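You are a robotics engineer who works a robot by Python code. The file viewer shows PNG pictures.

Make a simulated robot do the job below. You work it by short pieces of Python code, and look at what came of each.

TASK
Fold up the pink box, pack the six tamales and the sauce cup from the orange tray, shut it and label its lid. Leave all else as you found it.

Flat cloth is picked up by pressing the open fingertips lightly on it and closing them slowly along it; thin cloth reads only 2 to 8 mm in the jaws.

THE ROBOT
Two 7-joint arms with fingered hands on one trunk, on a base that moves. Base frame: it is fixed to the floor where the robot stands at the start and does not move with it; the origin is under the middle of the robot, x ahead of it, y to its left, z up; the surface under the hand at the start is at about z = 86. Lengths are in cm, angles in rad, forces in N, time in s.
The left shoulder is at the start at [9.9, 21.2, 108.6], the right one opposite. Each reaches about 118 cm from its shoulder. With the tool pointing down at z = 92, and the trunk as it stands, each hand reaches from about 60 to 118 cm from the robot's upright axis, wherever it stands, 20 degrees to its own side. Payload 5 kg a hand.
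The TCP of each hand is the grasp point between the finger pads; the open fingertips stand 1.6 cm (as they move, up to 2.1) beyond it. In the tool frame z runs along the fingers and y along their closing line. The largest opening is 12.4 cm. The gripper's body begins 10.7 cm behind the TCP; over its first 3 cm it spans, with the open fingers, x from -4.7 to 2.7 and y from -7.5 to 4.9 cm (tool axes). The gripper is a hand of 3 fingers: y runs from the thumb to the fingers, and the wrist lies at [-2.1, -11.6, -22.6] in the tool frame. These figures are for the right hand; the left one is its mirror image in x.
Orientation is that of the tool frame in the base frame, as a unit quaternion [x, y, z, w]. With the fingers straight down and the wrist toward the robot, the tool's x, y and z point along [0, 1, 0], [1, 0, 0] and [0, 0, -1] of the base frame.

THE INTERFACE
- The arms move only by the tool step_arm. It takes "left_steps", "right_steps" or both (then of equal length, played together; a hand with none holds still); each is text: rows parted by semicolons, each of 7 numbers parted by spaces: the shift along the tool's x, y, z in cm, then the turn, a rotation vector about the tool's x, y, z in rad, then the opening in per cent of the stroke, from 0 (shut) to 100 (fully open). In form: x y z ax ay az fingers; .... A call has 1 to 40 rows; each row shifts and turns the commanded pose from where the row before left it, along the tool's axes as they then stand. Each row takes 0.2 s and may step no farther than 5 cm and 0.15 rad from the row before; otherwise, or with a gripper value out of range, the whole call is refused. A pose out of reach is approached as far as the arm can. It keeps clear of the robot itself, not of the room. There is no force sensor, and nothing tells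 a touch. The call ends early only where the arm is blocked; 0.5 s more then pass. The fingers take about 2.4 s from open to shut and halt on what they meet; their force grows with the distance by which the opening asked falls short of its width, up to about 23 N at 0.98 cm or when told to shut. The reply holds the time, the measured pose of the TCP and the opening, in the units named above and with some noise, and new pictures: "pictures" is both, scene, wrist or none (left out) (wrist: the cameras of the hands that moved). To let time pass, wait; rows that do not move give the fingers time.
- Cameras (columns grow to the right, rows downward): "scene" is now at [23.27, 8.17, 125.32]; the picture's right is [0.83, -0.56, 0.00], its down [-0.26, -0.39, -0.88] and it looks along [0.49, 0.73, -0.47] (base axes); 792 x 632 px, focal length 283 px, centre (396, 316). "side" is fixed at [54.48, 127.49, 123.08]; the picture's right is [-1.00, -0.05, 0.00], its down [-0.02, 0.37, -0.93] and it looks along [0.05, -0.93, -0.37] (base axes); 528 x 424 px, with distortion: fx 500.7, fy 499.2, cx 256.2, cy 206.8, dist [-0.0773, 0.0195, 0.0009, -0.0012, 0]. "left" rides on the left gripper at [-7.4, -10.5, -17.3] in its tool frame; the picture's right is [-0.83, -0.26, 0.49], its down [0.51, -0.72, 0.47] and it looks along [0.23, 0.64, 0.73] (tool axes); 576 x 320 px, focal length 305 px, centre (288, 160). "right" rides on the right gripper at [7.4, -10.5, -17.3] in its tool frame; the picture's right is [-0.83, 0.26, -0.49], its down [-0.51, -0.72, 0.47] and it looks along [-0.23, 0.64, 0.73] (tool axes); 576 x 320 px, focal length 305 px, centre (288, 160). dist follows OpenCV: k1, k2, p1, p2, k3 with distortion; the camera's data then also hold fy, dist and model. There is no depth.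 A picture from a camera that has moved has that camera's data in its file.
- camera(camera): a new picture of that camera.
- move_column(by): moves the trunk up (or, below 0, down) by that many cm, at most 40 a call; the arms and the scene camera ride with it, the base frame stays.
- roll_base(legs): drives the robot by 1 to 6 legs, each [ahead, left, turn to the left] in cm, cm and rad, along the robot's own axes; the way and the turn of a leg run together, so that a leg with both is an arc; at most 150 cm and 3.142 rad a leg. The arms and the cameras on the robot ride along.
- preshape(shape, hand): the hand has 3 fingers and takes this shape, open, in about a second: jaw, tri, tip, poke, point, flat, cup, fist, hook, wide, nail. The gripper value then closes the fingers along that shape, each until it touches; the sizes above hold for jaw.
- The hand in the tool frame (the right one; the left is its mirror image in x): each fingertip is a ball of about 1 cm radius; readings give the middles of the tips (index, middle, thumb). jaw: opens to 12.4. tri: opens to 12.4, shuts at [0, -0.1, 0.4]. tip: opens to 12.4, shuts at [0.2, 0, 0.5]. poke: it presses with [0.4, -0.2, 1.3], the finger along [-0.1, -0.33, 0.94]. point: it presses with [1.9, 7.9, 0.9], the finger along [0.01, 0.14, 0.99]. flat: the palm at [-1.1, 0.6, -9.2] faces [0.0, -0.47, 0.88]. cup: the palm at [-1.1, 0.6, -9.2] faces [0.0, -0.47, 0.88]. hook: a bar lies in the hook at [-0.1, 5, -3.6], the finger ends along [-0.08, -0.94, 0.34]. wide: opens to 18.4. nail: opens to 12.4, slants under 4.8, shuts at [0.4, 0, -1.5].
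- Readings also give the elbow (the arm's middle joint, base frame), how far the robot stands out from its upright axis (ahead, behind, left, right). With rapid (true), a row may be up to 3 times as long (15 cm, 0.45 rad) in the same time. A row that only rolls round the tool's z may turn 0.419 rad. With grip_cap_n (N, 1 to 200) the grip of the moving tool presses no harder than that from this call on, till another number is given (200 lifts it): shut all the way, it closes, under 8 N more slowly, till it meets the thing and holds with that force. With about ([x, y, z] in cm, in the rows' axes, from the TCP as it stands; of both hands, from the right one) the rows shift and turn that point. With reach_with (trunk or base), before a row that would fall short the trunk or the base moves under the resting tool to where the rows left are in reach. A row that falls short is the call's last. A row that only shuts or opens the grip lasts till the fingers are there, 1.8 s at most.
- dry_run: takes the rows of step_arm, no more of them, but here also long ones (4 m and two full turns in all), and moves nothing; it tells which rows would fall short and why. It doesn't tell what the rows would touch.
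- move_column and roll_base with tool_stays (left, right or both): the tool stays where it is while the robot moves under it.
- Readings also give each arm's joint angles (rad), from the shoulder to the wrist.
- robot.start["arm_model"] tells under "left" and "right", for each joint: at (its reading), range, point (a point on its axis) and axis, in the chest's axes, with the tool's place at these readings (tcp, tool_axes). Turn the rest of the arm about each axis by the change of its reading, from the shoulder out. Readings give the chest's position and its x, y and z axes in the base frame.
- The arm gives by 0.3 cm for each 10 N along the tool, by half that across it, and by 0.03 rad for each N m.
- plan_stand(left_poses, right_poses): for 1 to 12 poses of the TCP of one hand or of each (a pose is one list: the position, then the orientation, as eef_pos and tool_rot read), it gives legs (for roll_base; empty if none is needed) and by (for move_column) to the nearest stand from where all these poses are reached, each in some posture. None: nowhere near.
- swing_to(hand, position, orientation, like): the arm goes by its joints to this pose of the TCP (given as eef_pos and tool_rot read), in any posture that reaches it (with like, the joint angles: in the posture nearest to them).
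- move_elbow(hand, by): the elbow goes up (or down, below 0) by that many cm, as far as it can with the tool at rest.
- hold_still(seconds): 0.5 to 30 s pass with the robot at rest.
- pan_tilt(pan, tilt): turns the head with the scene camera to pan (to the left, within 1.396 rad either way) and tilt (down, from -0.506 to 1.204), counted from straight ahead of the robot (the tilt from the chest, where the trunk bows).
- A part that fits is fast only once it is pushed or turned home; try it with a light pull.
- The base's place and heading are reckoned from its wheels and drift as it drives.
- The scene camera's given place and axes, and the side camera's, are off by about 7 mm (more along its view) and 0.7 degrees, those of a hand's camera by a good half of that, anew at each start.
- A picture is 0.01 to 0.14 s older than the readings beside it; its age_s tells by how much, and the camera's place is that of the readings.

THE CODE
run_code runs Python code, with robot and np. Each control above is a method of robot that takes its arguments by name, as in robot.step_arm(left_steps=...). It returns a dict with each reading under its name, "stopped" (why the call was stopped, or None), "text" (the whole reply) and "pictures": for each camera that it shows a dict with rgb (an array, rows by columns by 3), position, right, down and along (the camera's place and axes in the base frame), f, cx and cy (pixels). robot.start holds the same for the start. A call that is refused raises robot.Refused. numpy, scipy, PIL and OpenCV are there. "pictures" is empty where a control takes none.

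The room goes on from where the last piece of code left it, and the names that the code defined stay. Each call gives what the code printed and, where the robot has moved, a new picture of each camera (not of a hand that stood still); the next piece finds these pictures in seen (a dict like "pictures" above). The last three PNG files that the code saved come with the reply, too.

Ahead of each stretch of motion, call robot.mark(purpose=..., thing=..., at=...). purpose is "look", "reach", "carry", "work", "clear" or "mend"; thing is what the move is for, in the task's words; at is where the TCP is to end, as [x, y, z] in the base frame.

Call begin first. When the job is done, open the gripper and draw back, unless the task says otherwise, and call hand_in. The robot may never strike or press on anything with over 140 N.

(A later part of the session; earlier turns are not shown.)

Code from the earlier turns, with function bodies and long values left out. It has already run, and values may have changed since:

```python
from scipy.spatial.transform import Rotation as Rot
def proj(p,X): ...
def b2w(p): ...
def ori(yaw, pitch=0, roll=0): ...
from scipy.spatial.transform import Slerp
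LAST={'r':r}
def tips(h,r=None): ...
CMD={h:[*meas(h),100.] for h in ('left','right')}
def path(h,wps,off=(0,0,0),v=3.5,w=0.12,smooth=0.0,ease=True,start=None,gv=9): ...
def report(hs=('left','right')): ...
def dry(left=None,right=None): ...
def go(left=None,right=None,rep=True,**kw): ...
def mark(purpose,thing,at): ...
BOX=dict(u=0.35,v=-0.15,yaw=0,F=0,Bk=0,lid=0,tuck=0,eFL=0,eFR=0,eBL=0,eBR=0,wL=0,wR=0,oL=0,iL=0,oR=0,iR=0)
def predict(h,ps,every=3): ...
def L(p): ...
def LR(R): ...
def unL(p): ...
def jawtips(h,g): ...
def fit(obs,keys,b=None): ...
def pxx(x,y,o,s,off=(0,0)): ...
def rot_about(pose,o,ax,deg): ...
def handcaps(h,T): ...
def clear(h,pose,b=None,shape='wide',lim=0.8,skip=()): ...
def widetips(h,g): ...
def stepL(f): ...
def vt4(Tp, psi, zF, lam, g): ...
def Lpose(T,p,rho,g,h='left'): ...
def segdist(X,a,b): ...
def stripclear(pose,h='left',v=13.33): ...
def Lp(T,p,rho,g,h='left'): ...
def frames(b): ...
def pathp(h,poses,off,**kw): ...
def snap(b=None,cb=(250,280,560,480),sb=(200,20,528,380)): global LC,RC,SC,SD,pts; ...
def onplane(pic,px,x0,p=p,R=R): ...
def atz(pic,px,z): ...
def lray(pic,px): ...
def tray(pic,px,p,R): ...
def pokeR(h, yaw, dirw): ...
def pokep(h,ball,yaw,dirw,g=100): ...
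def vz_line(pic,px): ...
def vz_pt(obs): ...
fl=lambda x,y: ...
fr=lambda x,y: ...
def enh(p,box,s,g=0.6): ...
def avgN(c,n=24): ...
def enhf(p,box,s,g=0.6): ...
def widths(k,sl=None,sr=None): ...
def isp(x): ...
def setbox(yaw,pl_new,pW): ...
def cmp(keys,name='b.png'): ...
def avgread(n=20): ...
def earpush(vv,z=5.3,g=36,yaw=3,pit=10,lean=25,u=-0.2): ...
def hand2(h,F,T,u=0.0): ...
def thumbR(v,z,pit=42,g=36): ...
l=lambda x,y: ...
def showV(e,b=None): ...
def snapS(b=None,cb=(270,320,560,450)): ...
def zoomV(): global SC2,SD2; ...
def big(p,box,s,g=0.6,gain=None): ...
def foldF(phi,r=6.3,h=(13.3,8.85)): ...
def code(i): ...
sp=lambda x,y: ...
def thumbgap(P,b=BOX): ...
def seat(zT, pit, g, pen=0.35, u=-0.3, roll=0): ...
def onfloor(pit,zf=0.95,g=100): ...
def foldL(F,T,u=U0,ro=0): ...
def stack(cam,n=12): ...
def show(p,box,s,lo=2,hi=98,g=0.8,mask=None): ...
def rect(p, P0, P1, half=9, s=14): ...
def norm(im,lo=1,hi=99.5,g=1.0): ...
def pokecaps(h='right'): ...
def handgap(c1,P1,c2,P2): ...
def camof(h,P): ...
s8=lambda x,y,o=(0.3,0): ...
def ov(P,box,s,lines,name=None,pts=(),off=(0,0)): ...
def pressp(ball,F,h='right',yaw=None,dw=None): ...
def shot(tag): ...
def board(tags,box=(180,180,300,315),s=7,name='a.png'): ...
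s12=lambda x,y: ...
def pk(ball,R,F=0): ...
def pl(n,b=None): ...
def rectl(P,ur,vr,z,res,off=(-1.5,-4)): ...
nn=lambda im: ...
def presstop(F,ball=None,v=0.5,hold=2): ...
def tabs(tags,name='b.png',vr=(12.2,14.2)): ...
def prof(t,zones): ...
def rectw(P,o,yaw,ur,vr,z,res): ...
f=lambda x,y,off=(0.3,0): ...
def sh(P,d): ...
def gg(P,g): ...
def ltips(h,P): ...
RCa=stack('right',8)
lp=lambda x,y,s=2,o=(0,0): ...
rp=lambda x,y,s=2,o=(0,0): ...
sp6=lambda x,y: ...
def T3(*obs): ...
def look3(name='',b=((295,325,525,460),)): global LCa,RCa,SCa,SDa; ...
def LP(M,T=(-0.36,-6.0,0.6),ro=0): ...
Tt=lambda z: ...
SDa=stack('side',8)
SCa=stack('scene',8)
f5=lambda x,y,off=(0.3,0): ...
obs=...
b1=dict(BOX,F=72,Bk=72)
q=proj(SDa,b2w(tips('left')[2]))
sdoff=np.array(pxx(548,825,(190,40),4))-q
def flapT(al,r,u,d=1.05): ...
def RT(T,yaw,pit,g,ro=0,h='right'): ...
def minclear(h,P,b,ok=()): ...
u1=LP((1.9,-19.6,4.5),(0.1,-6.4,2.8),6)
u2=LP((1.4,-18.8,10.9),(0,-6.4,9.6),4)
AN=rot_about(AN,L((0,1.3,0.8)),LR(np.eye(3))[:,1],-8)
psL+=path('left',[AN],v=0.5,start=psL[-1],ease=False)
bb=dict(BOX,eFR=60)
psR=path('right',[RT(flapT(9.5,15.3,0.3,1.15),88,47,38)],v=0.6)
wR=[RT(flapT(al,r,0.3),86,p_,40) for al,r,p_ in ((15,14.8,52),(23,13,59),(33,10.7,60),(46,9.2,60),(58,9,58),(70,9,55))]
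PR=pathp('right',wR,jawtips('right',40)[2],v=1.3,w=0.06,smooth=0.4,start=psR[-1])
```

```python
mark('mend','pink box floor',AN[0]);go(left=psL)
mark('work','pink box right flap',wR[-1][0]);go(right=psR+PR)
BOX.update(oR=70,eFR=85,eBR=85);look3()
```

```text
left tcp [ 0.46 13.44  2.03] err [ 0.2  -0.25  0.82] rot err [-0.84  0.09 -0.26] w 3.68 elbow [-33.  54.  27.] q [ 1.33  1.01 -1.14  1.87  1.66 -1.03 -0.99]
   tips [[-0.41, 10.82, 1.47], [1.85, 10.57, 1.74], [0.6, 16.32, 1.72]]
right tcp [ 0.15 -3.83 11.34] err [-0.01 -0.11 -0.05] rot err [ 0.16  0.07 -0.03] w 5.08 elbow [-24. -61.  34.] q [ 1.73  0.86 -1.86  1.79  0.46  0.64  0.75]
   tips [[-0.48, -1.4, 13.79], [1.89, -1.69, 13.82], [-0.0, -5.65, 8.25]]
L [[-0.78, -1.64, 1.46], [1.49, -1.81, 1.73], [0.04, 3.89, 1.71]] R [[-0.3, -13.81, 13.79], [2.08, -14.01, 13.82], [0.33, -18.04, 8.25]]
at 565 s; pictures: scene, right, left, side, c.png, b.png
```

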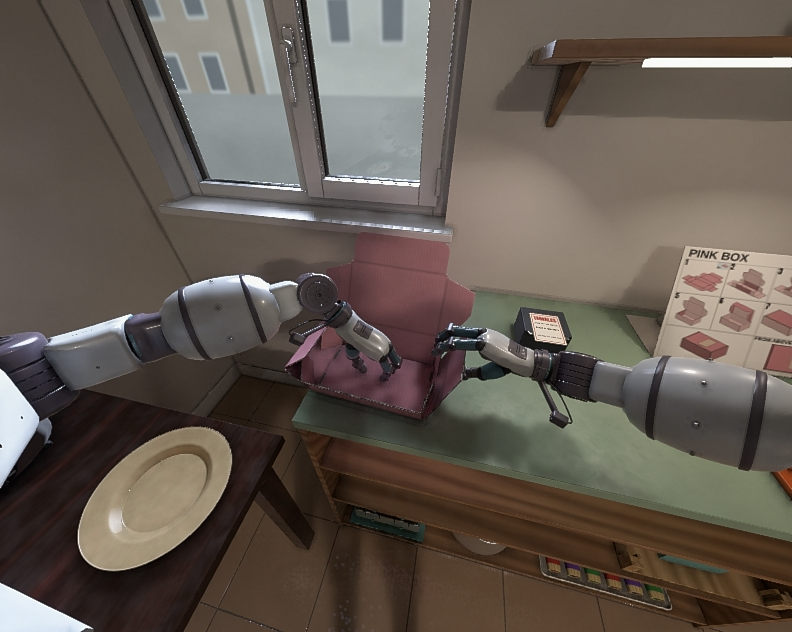

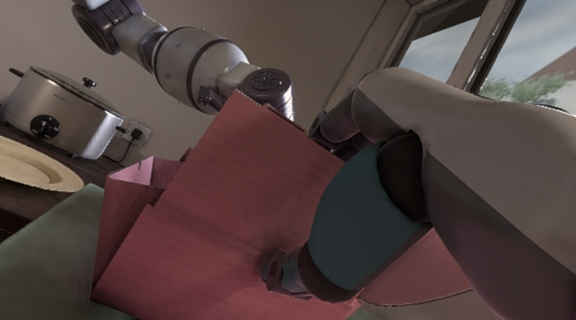

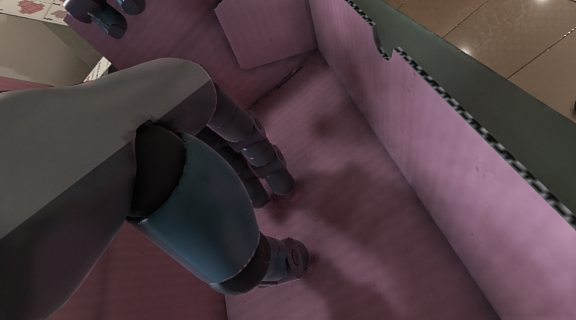

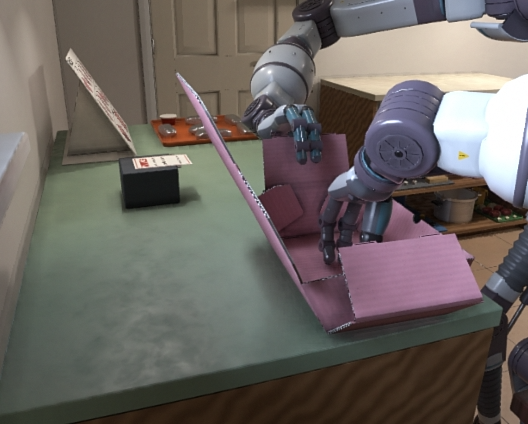

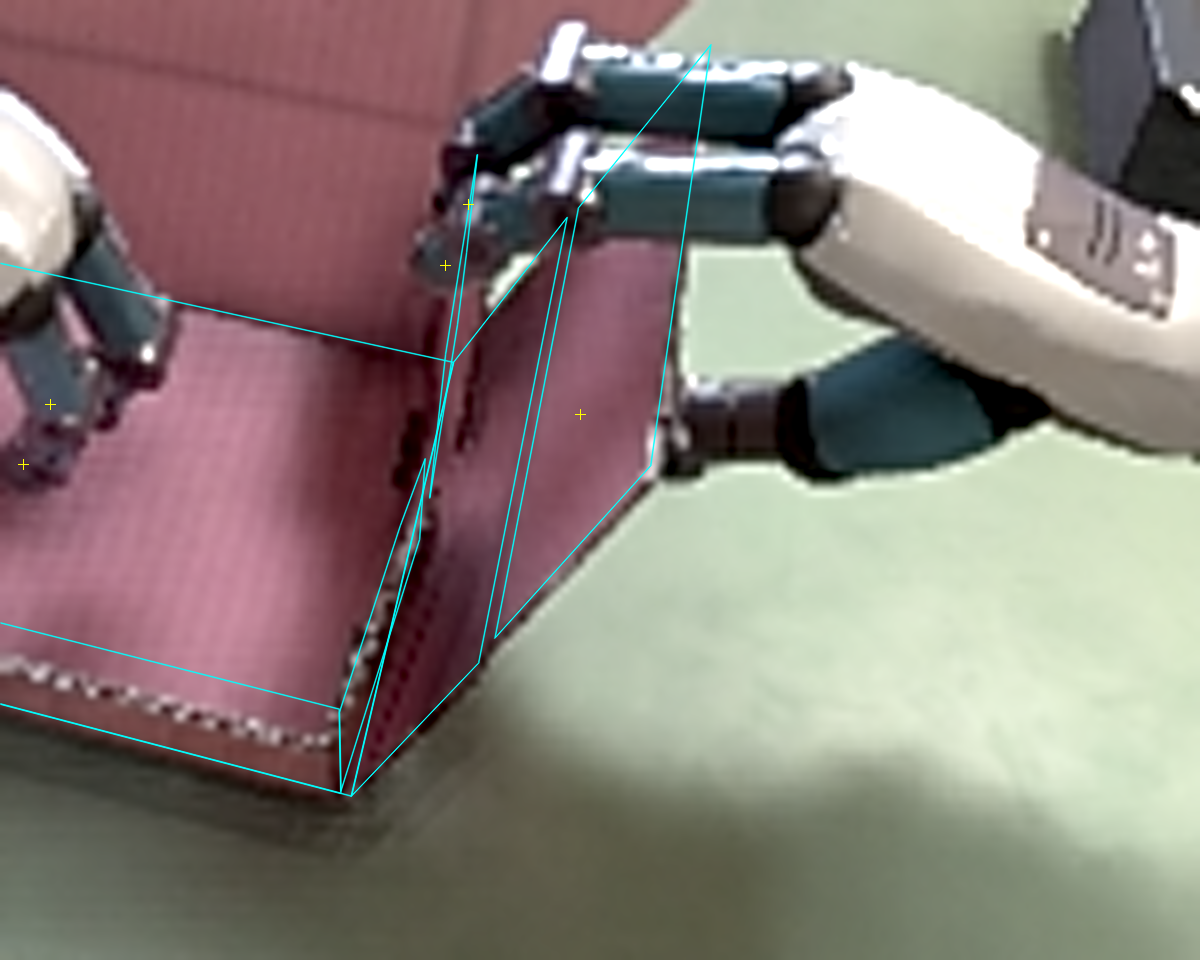

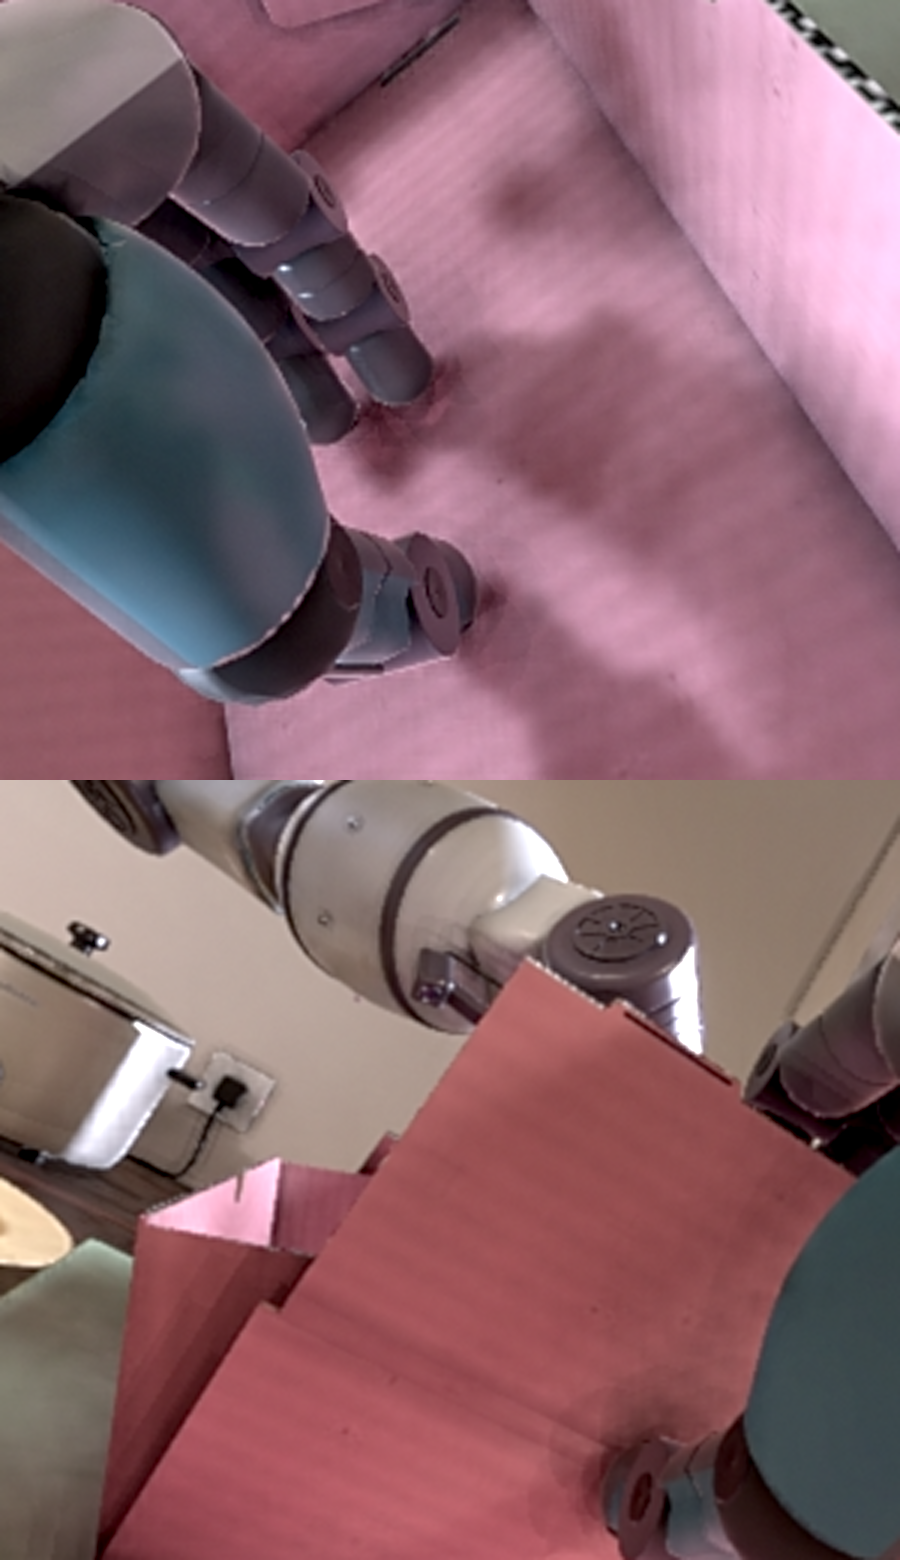

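```python
wB=[RT(flapT(al,r,0.3,d),86,p_,g_) for al,r,p_,g_,d in ((55,9.5,57,40,1.05),(40,11.5,56,45,1.1),(30,15,50,55,1.3),(28,20,45,60,1.5))]
Vp=vt4((-10.1,-23.5,15.5),1.0,15.7,54,100)
PR=pathp('right',wB,jawtips('right',40)[2],v=2.2,w=0.1,smooth=0.4)
mid=[wB[-1][0]+np.array([0,-1.5,7.5]),Slerp([0,1],Rot.from_matrix([wB[-1][1],Vp[1]]))(0.25).as_matrix(),70]
P2=path('right',[mid,Vp],v=3,w=0.14,smooth=0.8,start=PR[-1])
bb=dict(BOX,oR=36,iR=3)
print([minclear('right',P,bb) for P in P2],clear('right',Vp,bb,lim=3));dry(right=PR+P2);predict('right',PR+P2,4)
mark('clear','pink box right flap',wB[-1][0]);go(right=PR)
BOX.update(oR=35,eFR=66,eBR=66);look3()
SDa=stack('side',8);ov(SDa,(190,40,520,360),4,[pl(n) for n in ('F','floor','Bk','lid','wL','oL','iL','eBL')],name='a.png',off=sdoff)
```

```text
[(3.99, 'th2-iR'), (4, None), (4, None), (4, None), (4, None), (4, None), (3.03, 'th2-iR'), (2.39, 'th2-iR'), (2.42, 'th2-iR'), (3.15, 'th2-iR'), (4, None), (4, None), (4, None)] {'f0-wR': 2.64}
right 22 every row is in reach
right fingertips at the last pose, as now bent (base frame): [[54.9, 40.8, 101.2], [55.4, 39.5, 99.3], [48.4, 38.0, 100.5]]
0 [ 0.1 -4.4 11.2] [ 1.73  0.87 -1.86  1.79  0.46  0.65  0.74] e 0.00 m 0.70 bulb,elb,wr [ -7. -40.  20.] [-25. -61.  33.] [ -0. -30.  14.]
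4 [ -0.1 -11.3  10.2] [ 1.8   0.96 -1.95  1.78  0.37  0.72  0.83] e 0.00 m 0.62 bulb,elb,wr [ -8. -46.  21.] [-28. -64.  36.] [ -1. -36.  15.]
8 [ -0.2 -16.6  11.9] [ 1.96  1.04 -2.06  1.81  0.24  0.71  0.99] e 0.00 m 0.50 bulb,elb,wr [ -9. -50.  26.] [-30. -66.  41.] [ -1. -41.  20.]
12 [ -0.2 -17.5  18.5] [ 2.1   1.14 -2.1   1.97  0.38  0.48  1.28] e 0.00 m 0.46 bulb,elb,wr [-13. -51.  31.] [-34. -69.  44.] [ -5. -42.  26.]
16 [ -0.3 -13.6  17. ] [ 1.8   1.16 -1.77  2.12  0.68  0.01  1.38] e 0.01 m 0.40 bulb,elb,wr [-17. -47.  29.] [-36. -69.  38.] [ -9. -36.  25.]
20 [-0.4 -9.7 15. ] [ 1.47  1.08 -1.41  2.21  0.56 -0.48  1.85] e 0.00 m 0.30 bulb,elb,wr [-18. -42.  27.] [-35. -67.  31.] [-12. -29.  26.]
21 [-0.4 -9.3 14.8] [ 1.46  1.07 -1.39  2.22  0.56 -0.52  1.89] e 0.00 m 0.29 bulb,elb,wr [-19. -41.  27.] [-34. -67.  30.] [-13. -29.  26.]
right tcp [ -0.11 -17.01  11.77] err [ 0.12 -0.38 -0.11] rot err [ 0.06 -0.1  -0.25] w 7.31 elbow [-31. -66.  40.] q [ 1.94  1.04 -2.04  1.81  0.23  0.71  0.99]
   tips [[-0.61, -13.23, 14.76], [1.89, -13.57, 14.75], [-0.47, -20.08, 8.16]]
L [[-0.81, -1.6, 1.45], [1.54, -1.66, 1.79], [0.1, 4.05, 1.77]] R [[0.0, -25.63, 14.76], [2.52, -25.88, 14.75], [0.4, -32.48, 8.16]]
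at 568 s; pictures: scene, right, side, c.png, b.png, a.png
```

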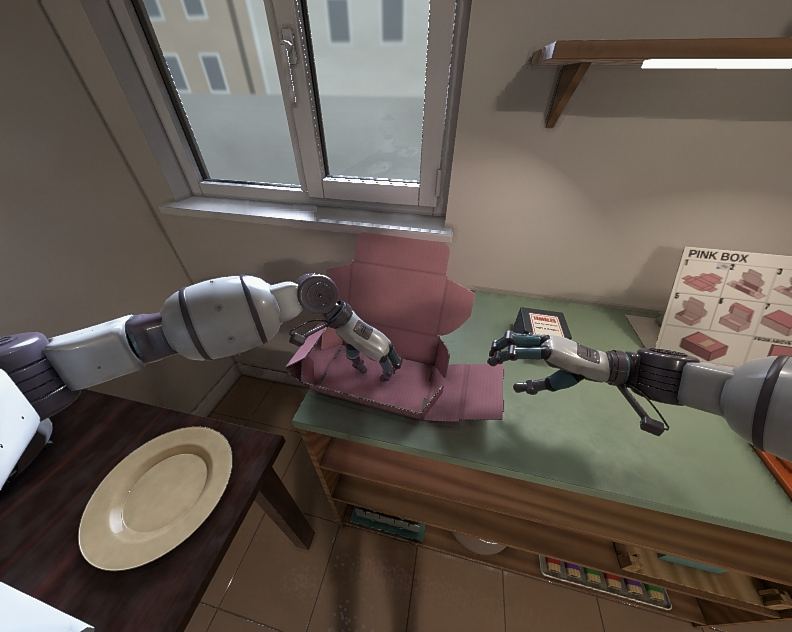

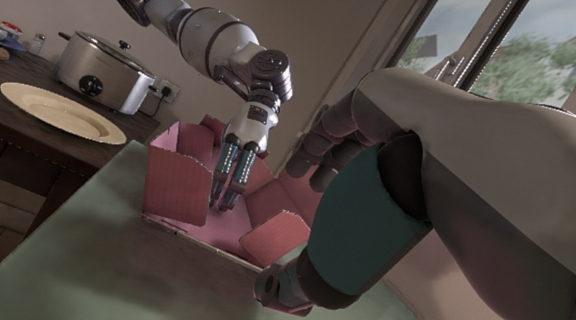

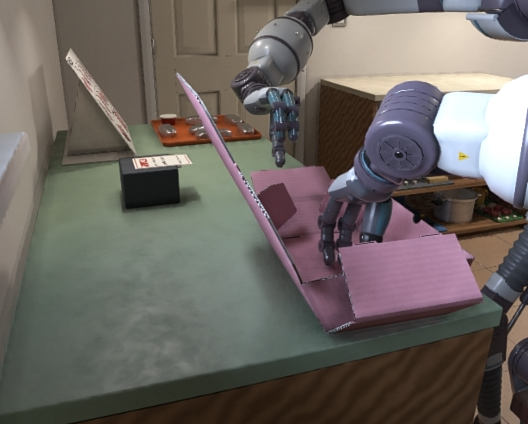

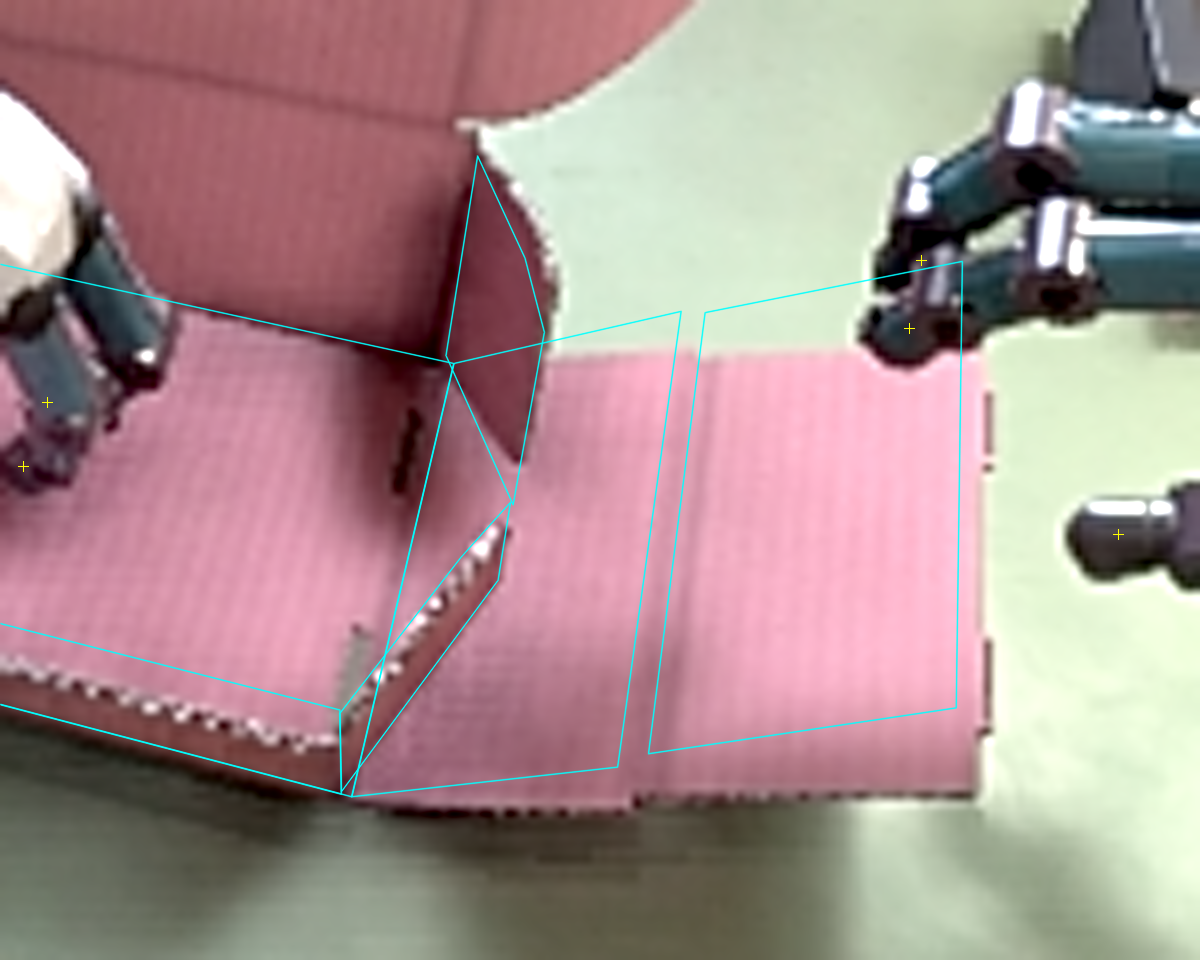

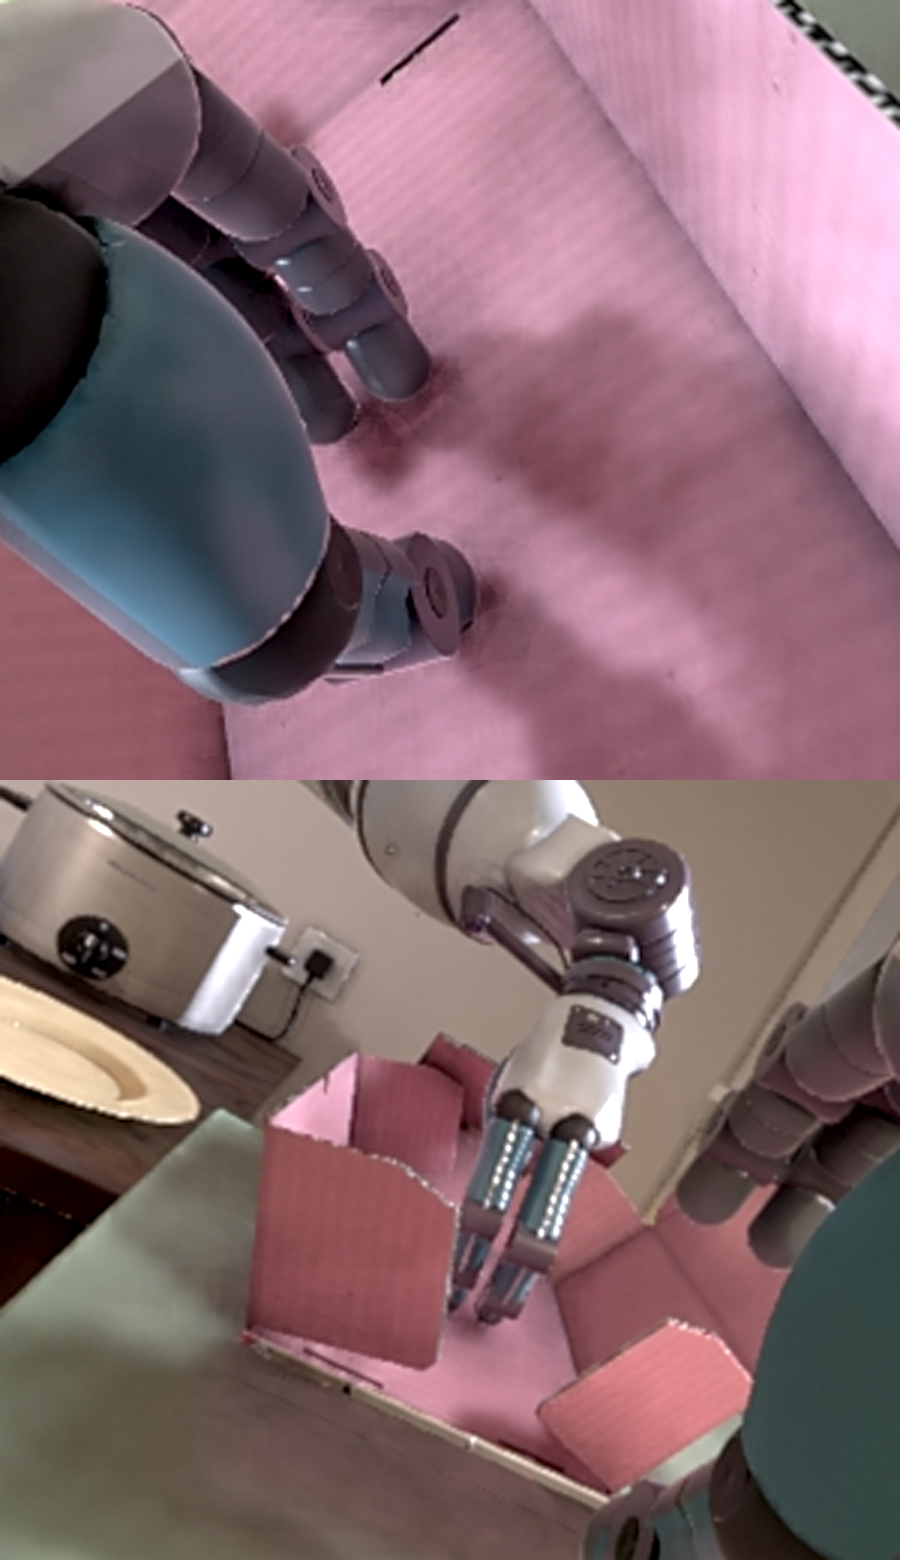

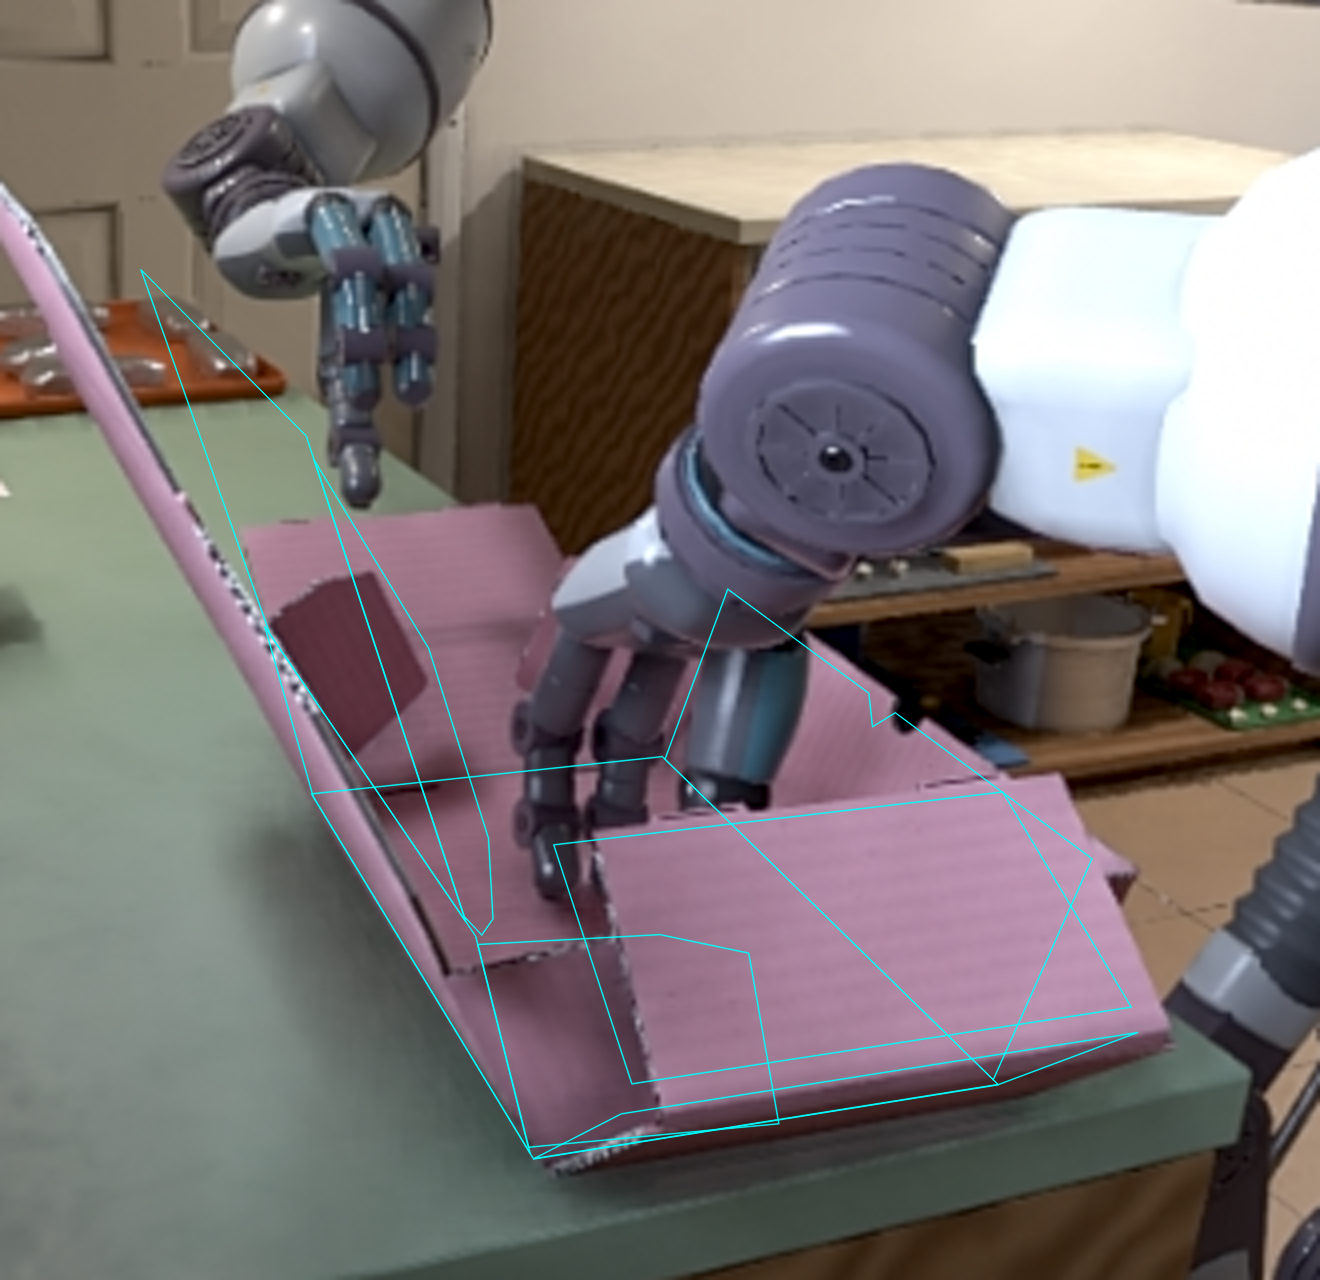

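```python
f8=lambda x,y,off=(0.3,0):pxx(x,y,(380,320),8,off)
obs=[(SCa,('F',(-8.3,-13.45)),f8(333,742)),(SCa,('floor',(-8.3,-13.75,-0.1)),f8(348,797)),(SCa,('Bk',(8.3,-13.45)),f8(478,128)),(SCa,('floor',(8.1,-13.5,0.15)),f8(445,362)),
     (SCa,('eFR',(-6.6,-7.7)),f8(500,528)),(SCa,('eBR',(6.6,-7.7)),f8(558,298)),(SCa,('eBR',(0.25,-7.7)),f8(518,465)),
     (SCa,('oR',(-8.2,-8.3)),f8(633,806)),(SCa,('iR',(-7.6,-8.15)),f8(978,795)),(SCa,('iR',(7.6,-8.15)),f8(982,348))]
b1=dict(BOX,F=66,Bk=66,oR=25);b1.update(fit(obs,['u','v','eFR','eBR','oR','iR','F','Bk'],b1));BOX.update(b1)
Vp=vt4((-9.8,-23.5,14.5),5,14.7,55,100)
V1=vt4((-9.2,-17.6,3.0),7,2.9,55,100);V2=vt4((-9.1,-14.8,2.7),7,2.7,55,100)
V3=vt4((-10.95,-13.3,2.6),3.5,2.7,55,100)
wt=lambda P:[unL(P[0]+P[1]@t).round(2).tolist() for t in widetips('right',P[2])]
for P,b in ((Vp,BOX),(V1,BOX),(V2,BOX),(V3,dict(BOX,Bk=90,oR=14))): print(wt(P),clear('right',P,b,lim=0.6))
for al in (25,20,16): print(al,{k:v for k,v in clear('right',V3,dict(BOX,Bk=90,oR=al),lim=0.6).items() if k[-2:] in('oR','iR','sR')})
p,R,g=CMD['right']
mid=[p+np.array([0,1.5,4.5]),Slerp([0,1],Rot.from_matrix([R,Vp[1]]))(0.3).as_matrix(),75]
P2=path('right',[mid,Vp],v=3,w=0.14,smooth=0.8)
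print([minclear('right',P,BOX) for P in P2]);dry(right=P2+[V1,V3]);predict('right',P2+[V1,V3],4)
```

```text
{'u': 0.4, 'v': 12.6, 'eFR': 64.2, 'eBR': 63.2, 'oR': 21.5, 'iR': 2.7, 'F': 66.8, 'Bk': 67.9} res 1.4
[[10.33, -21.09, 15.83], [10.53, -22.49, 13.81], [-9.8, -23.4, 14.62]] {}
[[10.85, -14.49, 4.03], [11.07, -15.88, 2.01], [-9.2, -17.5, 3.12]] {'f0-Bk': 0.34, 'f0-eBR': 0.3, 'th1-oR': 0.48, 'th2-oR': 0.45, 'palm-iR': -0.12, 'wrist-iR': -0.36}
[[10.95, -11.69, 3.83], [11.18, -13.08, 1.81], [-9.1, -14.7, 2.82]] {'f0-Bk': -0.14, 'f0-eBR': -0.11, 'th1-eFR': -0.27, 'th2-F': 0.25, 'th2-eFR': -0.11, 'palm-eBR': 0.47, 'wrist-iR': 0.43}
[[9.24, -11.42, 3.83], [9.39, -12.82, 1.81], [-10.95, -13.2, 2.72]] {'f0-eBR': 0.19, 'f0-Bk': -0.1, 'f1-Bk': 0.05, 'f1-eBR': 0.27, 'th0-eFR': 0.49, 'th1-F': -0.32, 'th1-eFR': -0.75, 'th2-F': -0.52, 'th2-eFR': -0.59, 'palm-eBR': 0.53}
25 {'palm-iR': 0.26, 'wrist-iR': -0.15}
20 {}
16 {}
[(2.07, 'th2-iR'), (2.4, 'th2-iR'), (3.14, 'th2-iR'), (3.87, 'th2-iR'), (4, None), (4, None), (4, None), (4, None), (4, None), (4, None), (4, None), (4, None), (4, None)]
right 15 every row is in reach
right fingertips at the last pose, as now bent (base frame): [[52.0, 51.6, 88.4], [52.5, 50.2, 86.3], [43.3, 47.7, 87.5]]
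0 [ -0.2 -16.5  12.4] [ 1.95  1.04 -2.05  1.82  0.25  0.68  1.02] e 0.00 m 0.52 bulb,elb,wr [-10. -50.  26.] [-31. -67.  41.] [ -1. -41.  20.]
4 [ -0.2 -14.5  16. ] [ 1.99  1.1  -2.04  1.98  0.48  0.37  1.26] e 0.00 m 0.52 bulb,elb,wr [-13. -48.  29.] [-33. -68.  42.] [ -5. -38.  23.]
8 [ -0.2 -11.   14.8] [ 1.67  1.11 -1.67  2.1   0.71 -0.08  1.41] e 0.00 m 0.41 bulb,elb,wr [-16. -45.  27.] [-34. -68.  35.] [ -9. -33.  24.]
12 [-0.2 -8.3 13.8] [ 1.47  1.05 -1.43  2.17  0.65 -0.43  1.78] e 0.00 m 0.35 bulb,elb,wr [-17. -41.  26.] [-33. -67.  30.] [-11. -29.  25.]
14 [-0.9  1.6  1.8] [ 1.16  0.78 -1.3   2.03  0.29 -0.53  1.88] e 0.00 m 0.48 bulb,elb,wr [-17. -31.  13.] [-31. -58.  17.] [-12. -18.  13.]
at 568 s; pictures: scene, side
```

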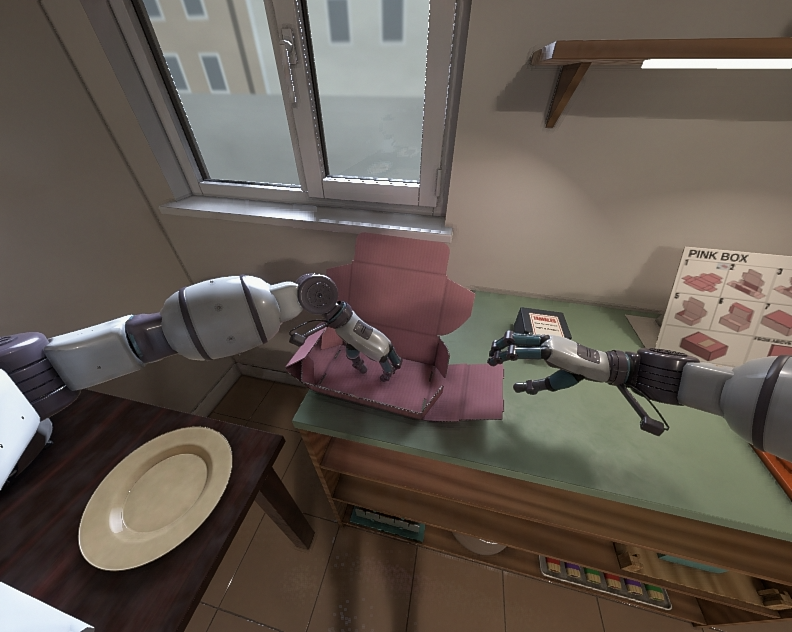

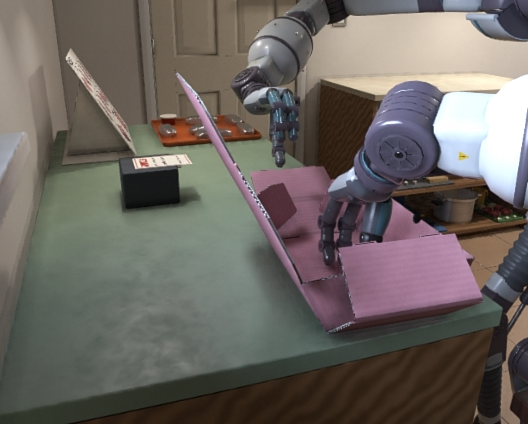

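```python
LAM=59
Vp=vt4((-9.8,-23.5,13.0),5,13.2,LAM,100)
V1=vt4((-9.3,-17.6,3.0),6.5,2.9,LAM,100)
p,R,g=CMD['right']
mid=[p+np.array([0,1.0,3.5]),Slerp([0,1],Rot.from_matrix([R,Vp[1]]))(0.3).as_matrix(),75]
P2=path('right',[mid,Vp],v=3,w=0.14,smooth=0.8)
print([minclear('right',P,BOX)[0] for P in P2],clear('right',Vp,BOX,lim=3),clear('right',V1,BOX,lim=0.6))
mark('mend','pink box front and back walls',V1[0])
go(right=P2)
LAST['r']=robot.preshape(shape='wide',hand='right');CMD['right'][2]=100
P3=path('right',[sh(V1,(0,-0.8,4.5)),V1],v=1.8,w=0.06,smooth=0.5);predict('right',P3,20)
go(right=P3)
def lookV():
    global SCa,SDa,RCa
    SCa=stack('scene',8);RCa=stack('right',6);SDa=stack('side',6)
    tp=[unL(t) for t in tips('right')]
    ov(SCa,(385,320,500,440),9,[pl(n) for n in ('eFR','eBR','F','floor','Bk')],name='c.png',off=(0.3,0),pts=tp)
    ov(RCa,(0,0,576,320),2,[pl(n) for n in ('F','floor','Bk')],name='b.png',off=(-1.5,-4),pts=tp)
    ov(SDa,(200,130,500,345),4,[pl(n) for n in ('F','floor','Bk','oL')],name='a.png',off=sdoff,pts=tp)
    print('L',[unL(t).round(2).tolist() for t in tips('left')],'R',[t.round(2).tolist() for t in tp],LAST['r']['right_gripper_width'])
lookV()
```

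```text
[2.06, 2.28, 2.75, 3.16, 3.18, 3.05, 3.24, 3.79, 4, 4, 4, 4, 4.0] {'f0-wR': 2.98} {'f0-Bk': 0.48, 'f0-eBR': 0.42, 'f1-sR': 0.43, 'f1-iR': 0.39, 'th0-oR': 0.58, 'th0-sR': 0.45, 'th0-iR': 0.45, 'th1-oR': 0.37, 'th2-oR': 0.43, 'palm-iR': -1.07, 'wrist-iR': -1.28}
right tcp [-0.15 -8.51 12.41] err [ 0.04 -0.26  0.  ] rot err [ 0.19 -0.03 -0.12] w 12.3 elbow [-36. -66.  25.] q [ 1.25  1.03 -1.22  2.14  0.74 -0.39  1.63]
   tips [[6.72, -7.36, 13.11], [7.04, -8.54, 10.98], [-7.4, -8.7, 12.03]]
0 [-0.1 -7.8 12. ] [ 1.24  1.01 -1.21  2.13  0.72 -0.4   1.63] e 0.00 m 0.38 bulb,elb,wr [-18. -41.  22.] [-35. -66.  25.] [-11. -29.  21.]
8 [ 0.5 -2.1  2.3] [ 1.12  0.84 -1.23  1.98  0.58 -0.36  1.62] e 0.00 m 0.54 bulb,elb,wr [-16. -36.  13.] [-34. -60.  18.] [-10. -23.  12.]
right tcp [ 0.52 -2.3   2.4 ] err [ 0.07 -0.19  0.15] rot err [-0.1  -0.18 -0.12] w 18.41 elbow [-34. -60.  17.] q [ 1.11  0.84 -1.23  1.98  0.57 -0.36  1.62]
   tips [[10.63, -2.78, 4.17], [10.78, -3.95, 2.22], [-9.58, -4.75, 3.34]]
L [[-0.69, -1.88, 1.36], [1.5, -2.04, 1.79], [0.05, 3.66, 1.75]] R [[10.83, -15.02, 4.17], [11.02, -16.18, 2.22], [-9.29, -17.74, 3.34]] 18.41
at 574 s; pictures: scene, right, side, c.png, b.png, a.png
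```

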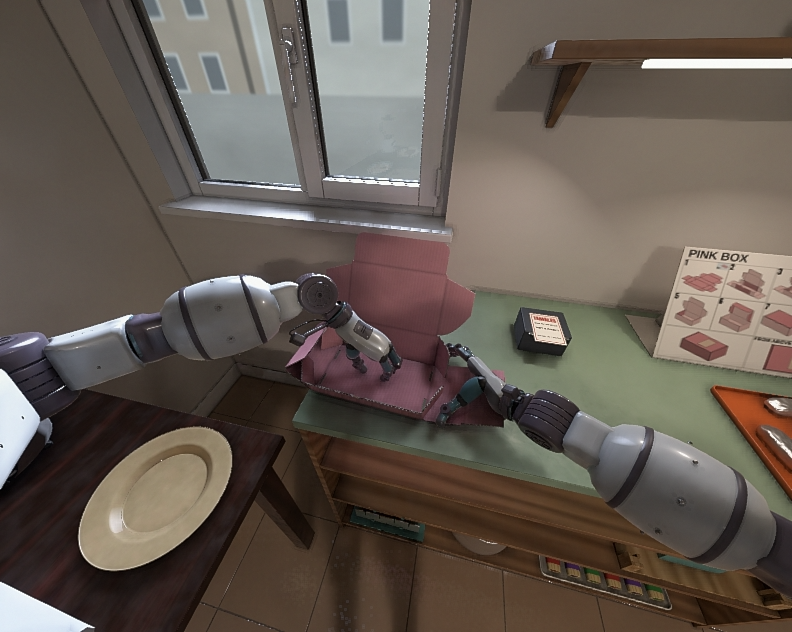

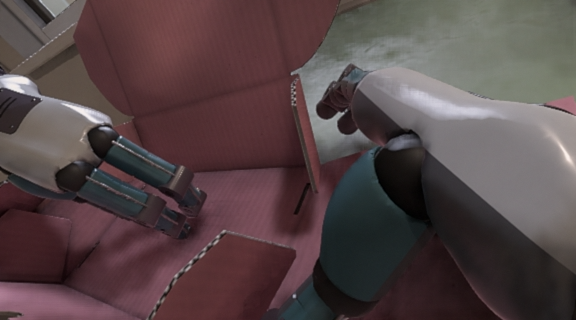

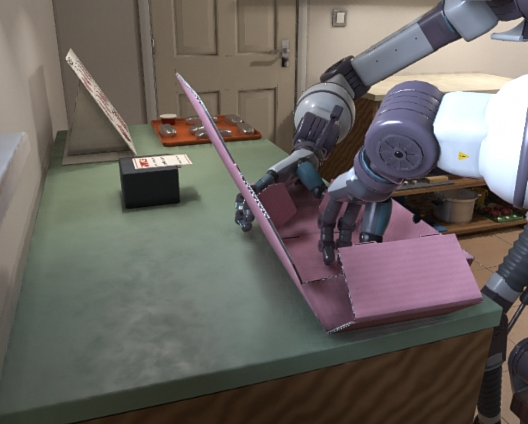

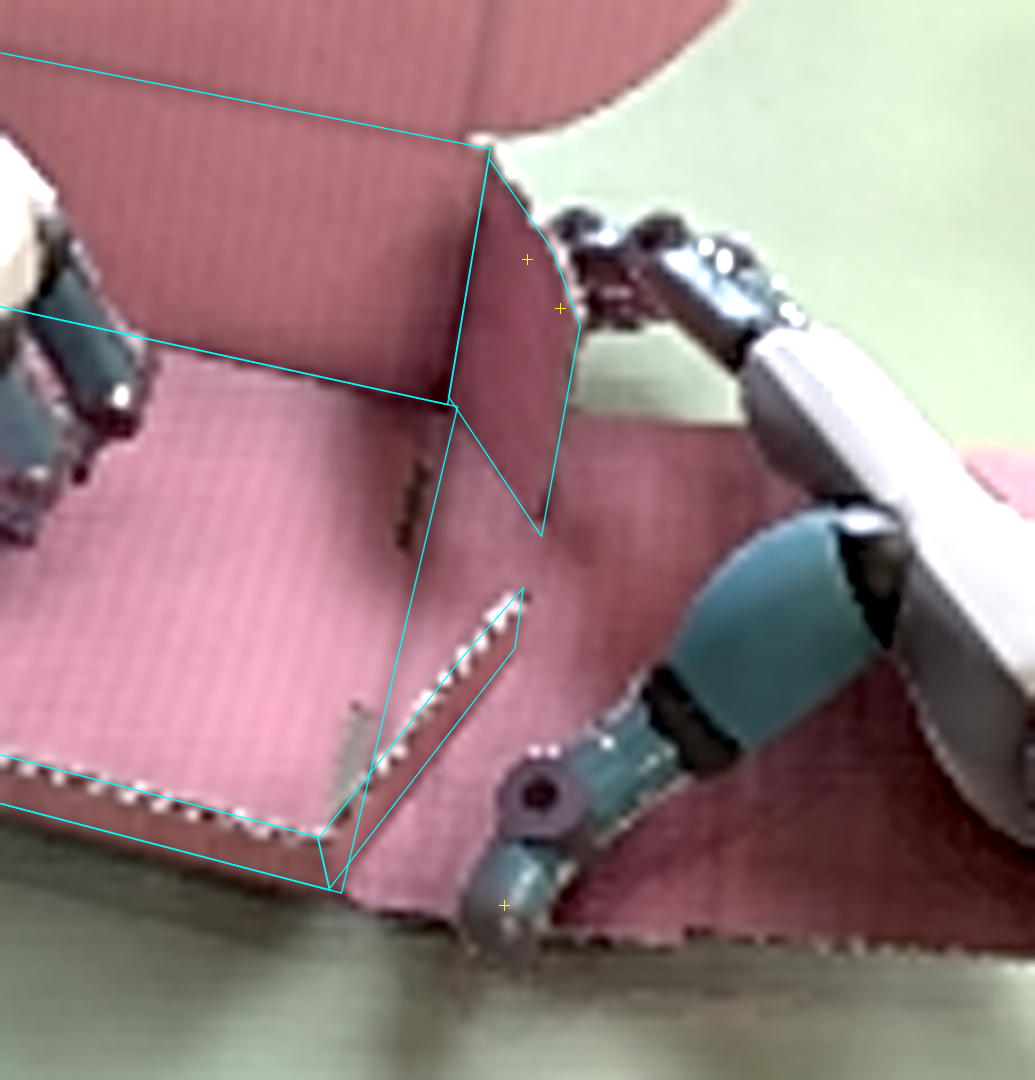

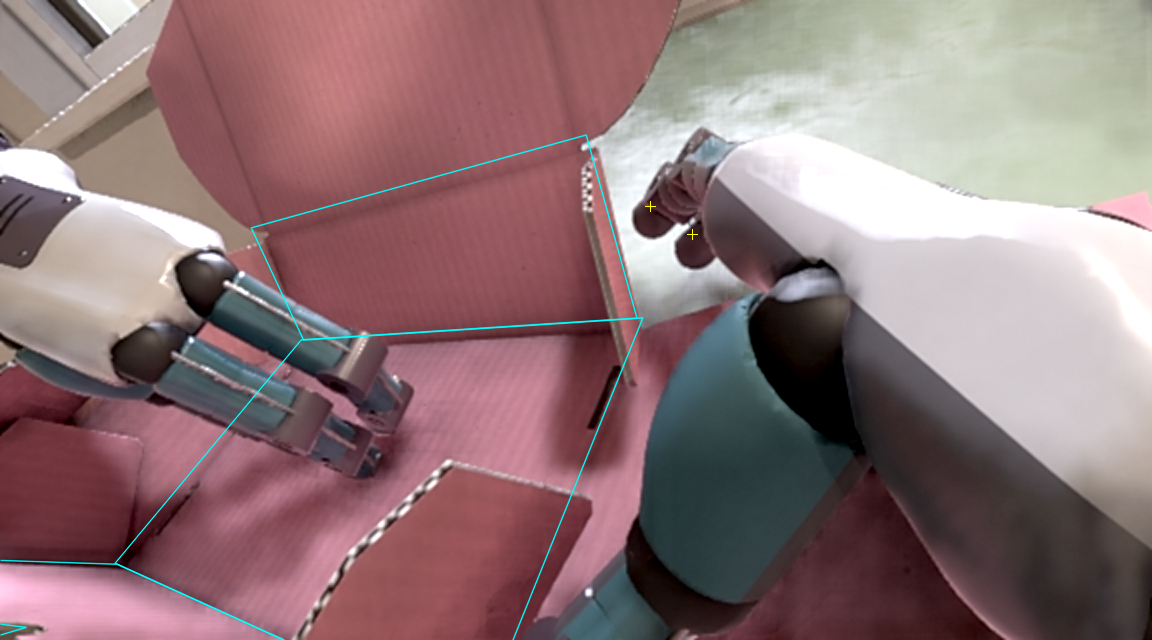

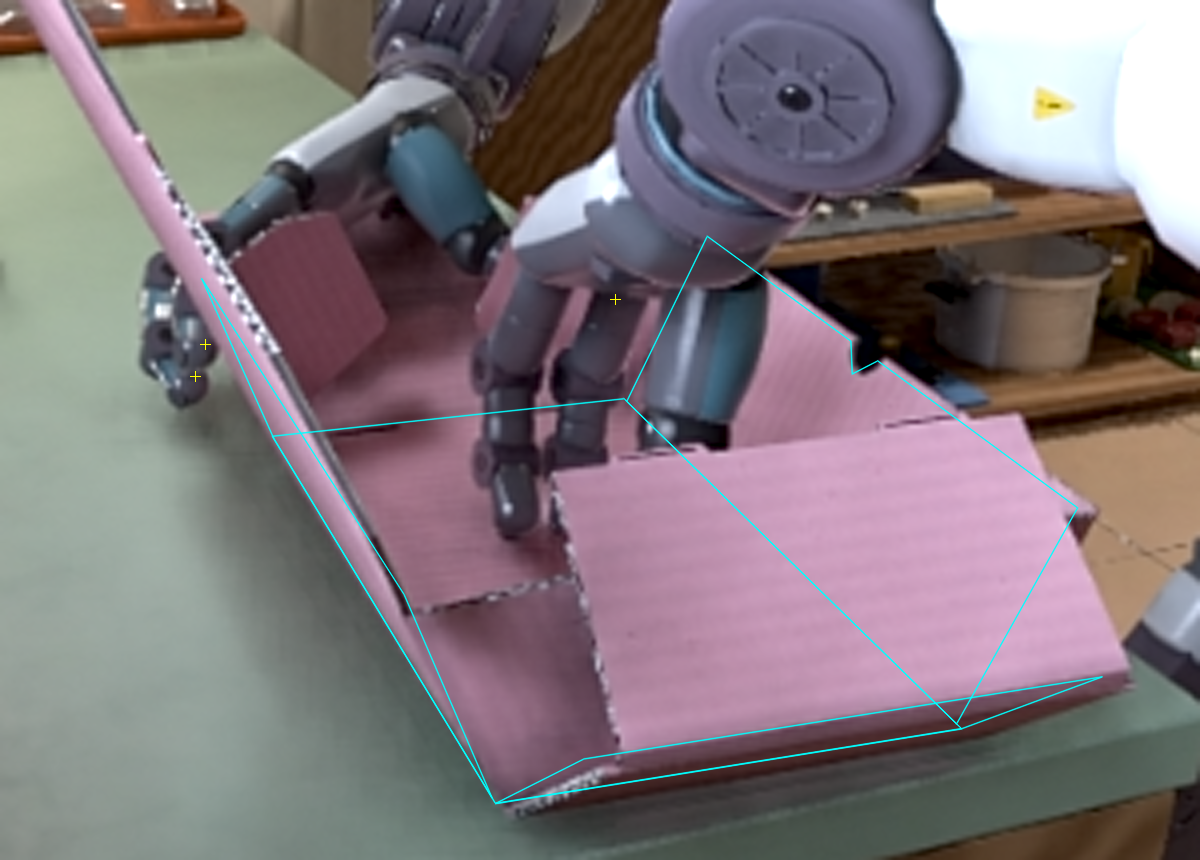

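```python
V2=vt4((-9.0,-15.0,2.9),9,2.8,LAM,100);V3=vt4((-10.6,-14.75,2.8),9,2.75,LAM,100)
for P in (V2,V3): print(wt(P))
PR=path('right',[V2,V3],v=0.55,w=0.03)
mark('work','pink box back wall',V3[0]);go(right=PR);report(('left',));BOX.update(Bk=88,oR=12);lookV()
```

```text
[[10.94, -11.24, 3.97], [11.19, -12.48, 1.87], [-9.0, -14.9, 3.02]]
[[9.34, -10.99, 3.92], [9.59, -12.23, 1.82], [-10.6, -14.65, 2.92]]
right tcp [-0.53  0.75  2.19] err [ 0.32 -0.47  0.11] rot err [ 0.33 -0.12 -0.54] w 18.41 elbow [-33. -58.  16.] q [ 1.11  0.79 -1.23  1.98  0.57 -0.38  1.6 ]
   tips [[9.83, 0.6, 4.15], [9.77, -0.52, 2.01], [-10.54, -2.07, 3.09]]
left tcp [ 0.43 13.22  2.12] err [ 0.17 -0.46  0.91] rot err [-1.07  0.13 -0.28] w 3.42 elbow [-33.  55.  27.] q [ 1.33  1.01 -1.14  1.87  1.67 -1.03 -0.99]
   tips [[-0.51, 10.53, 1.49], [1.82, 10.35, 1.84], [0.61, 16.06, 1.69]]
L [[-0.8, -2.13, 1.49], [1.54, -2.22, 1.84], [0.12, 3.43, 1.69]] R [[9.91, -11.67, 4.15], [9.89, -12.79, 2.01], [-10.35, -15.09, 3.09]] 18.41
at 577 s; pictures: scene, right, side, c.png, b.png, a.png
```

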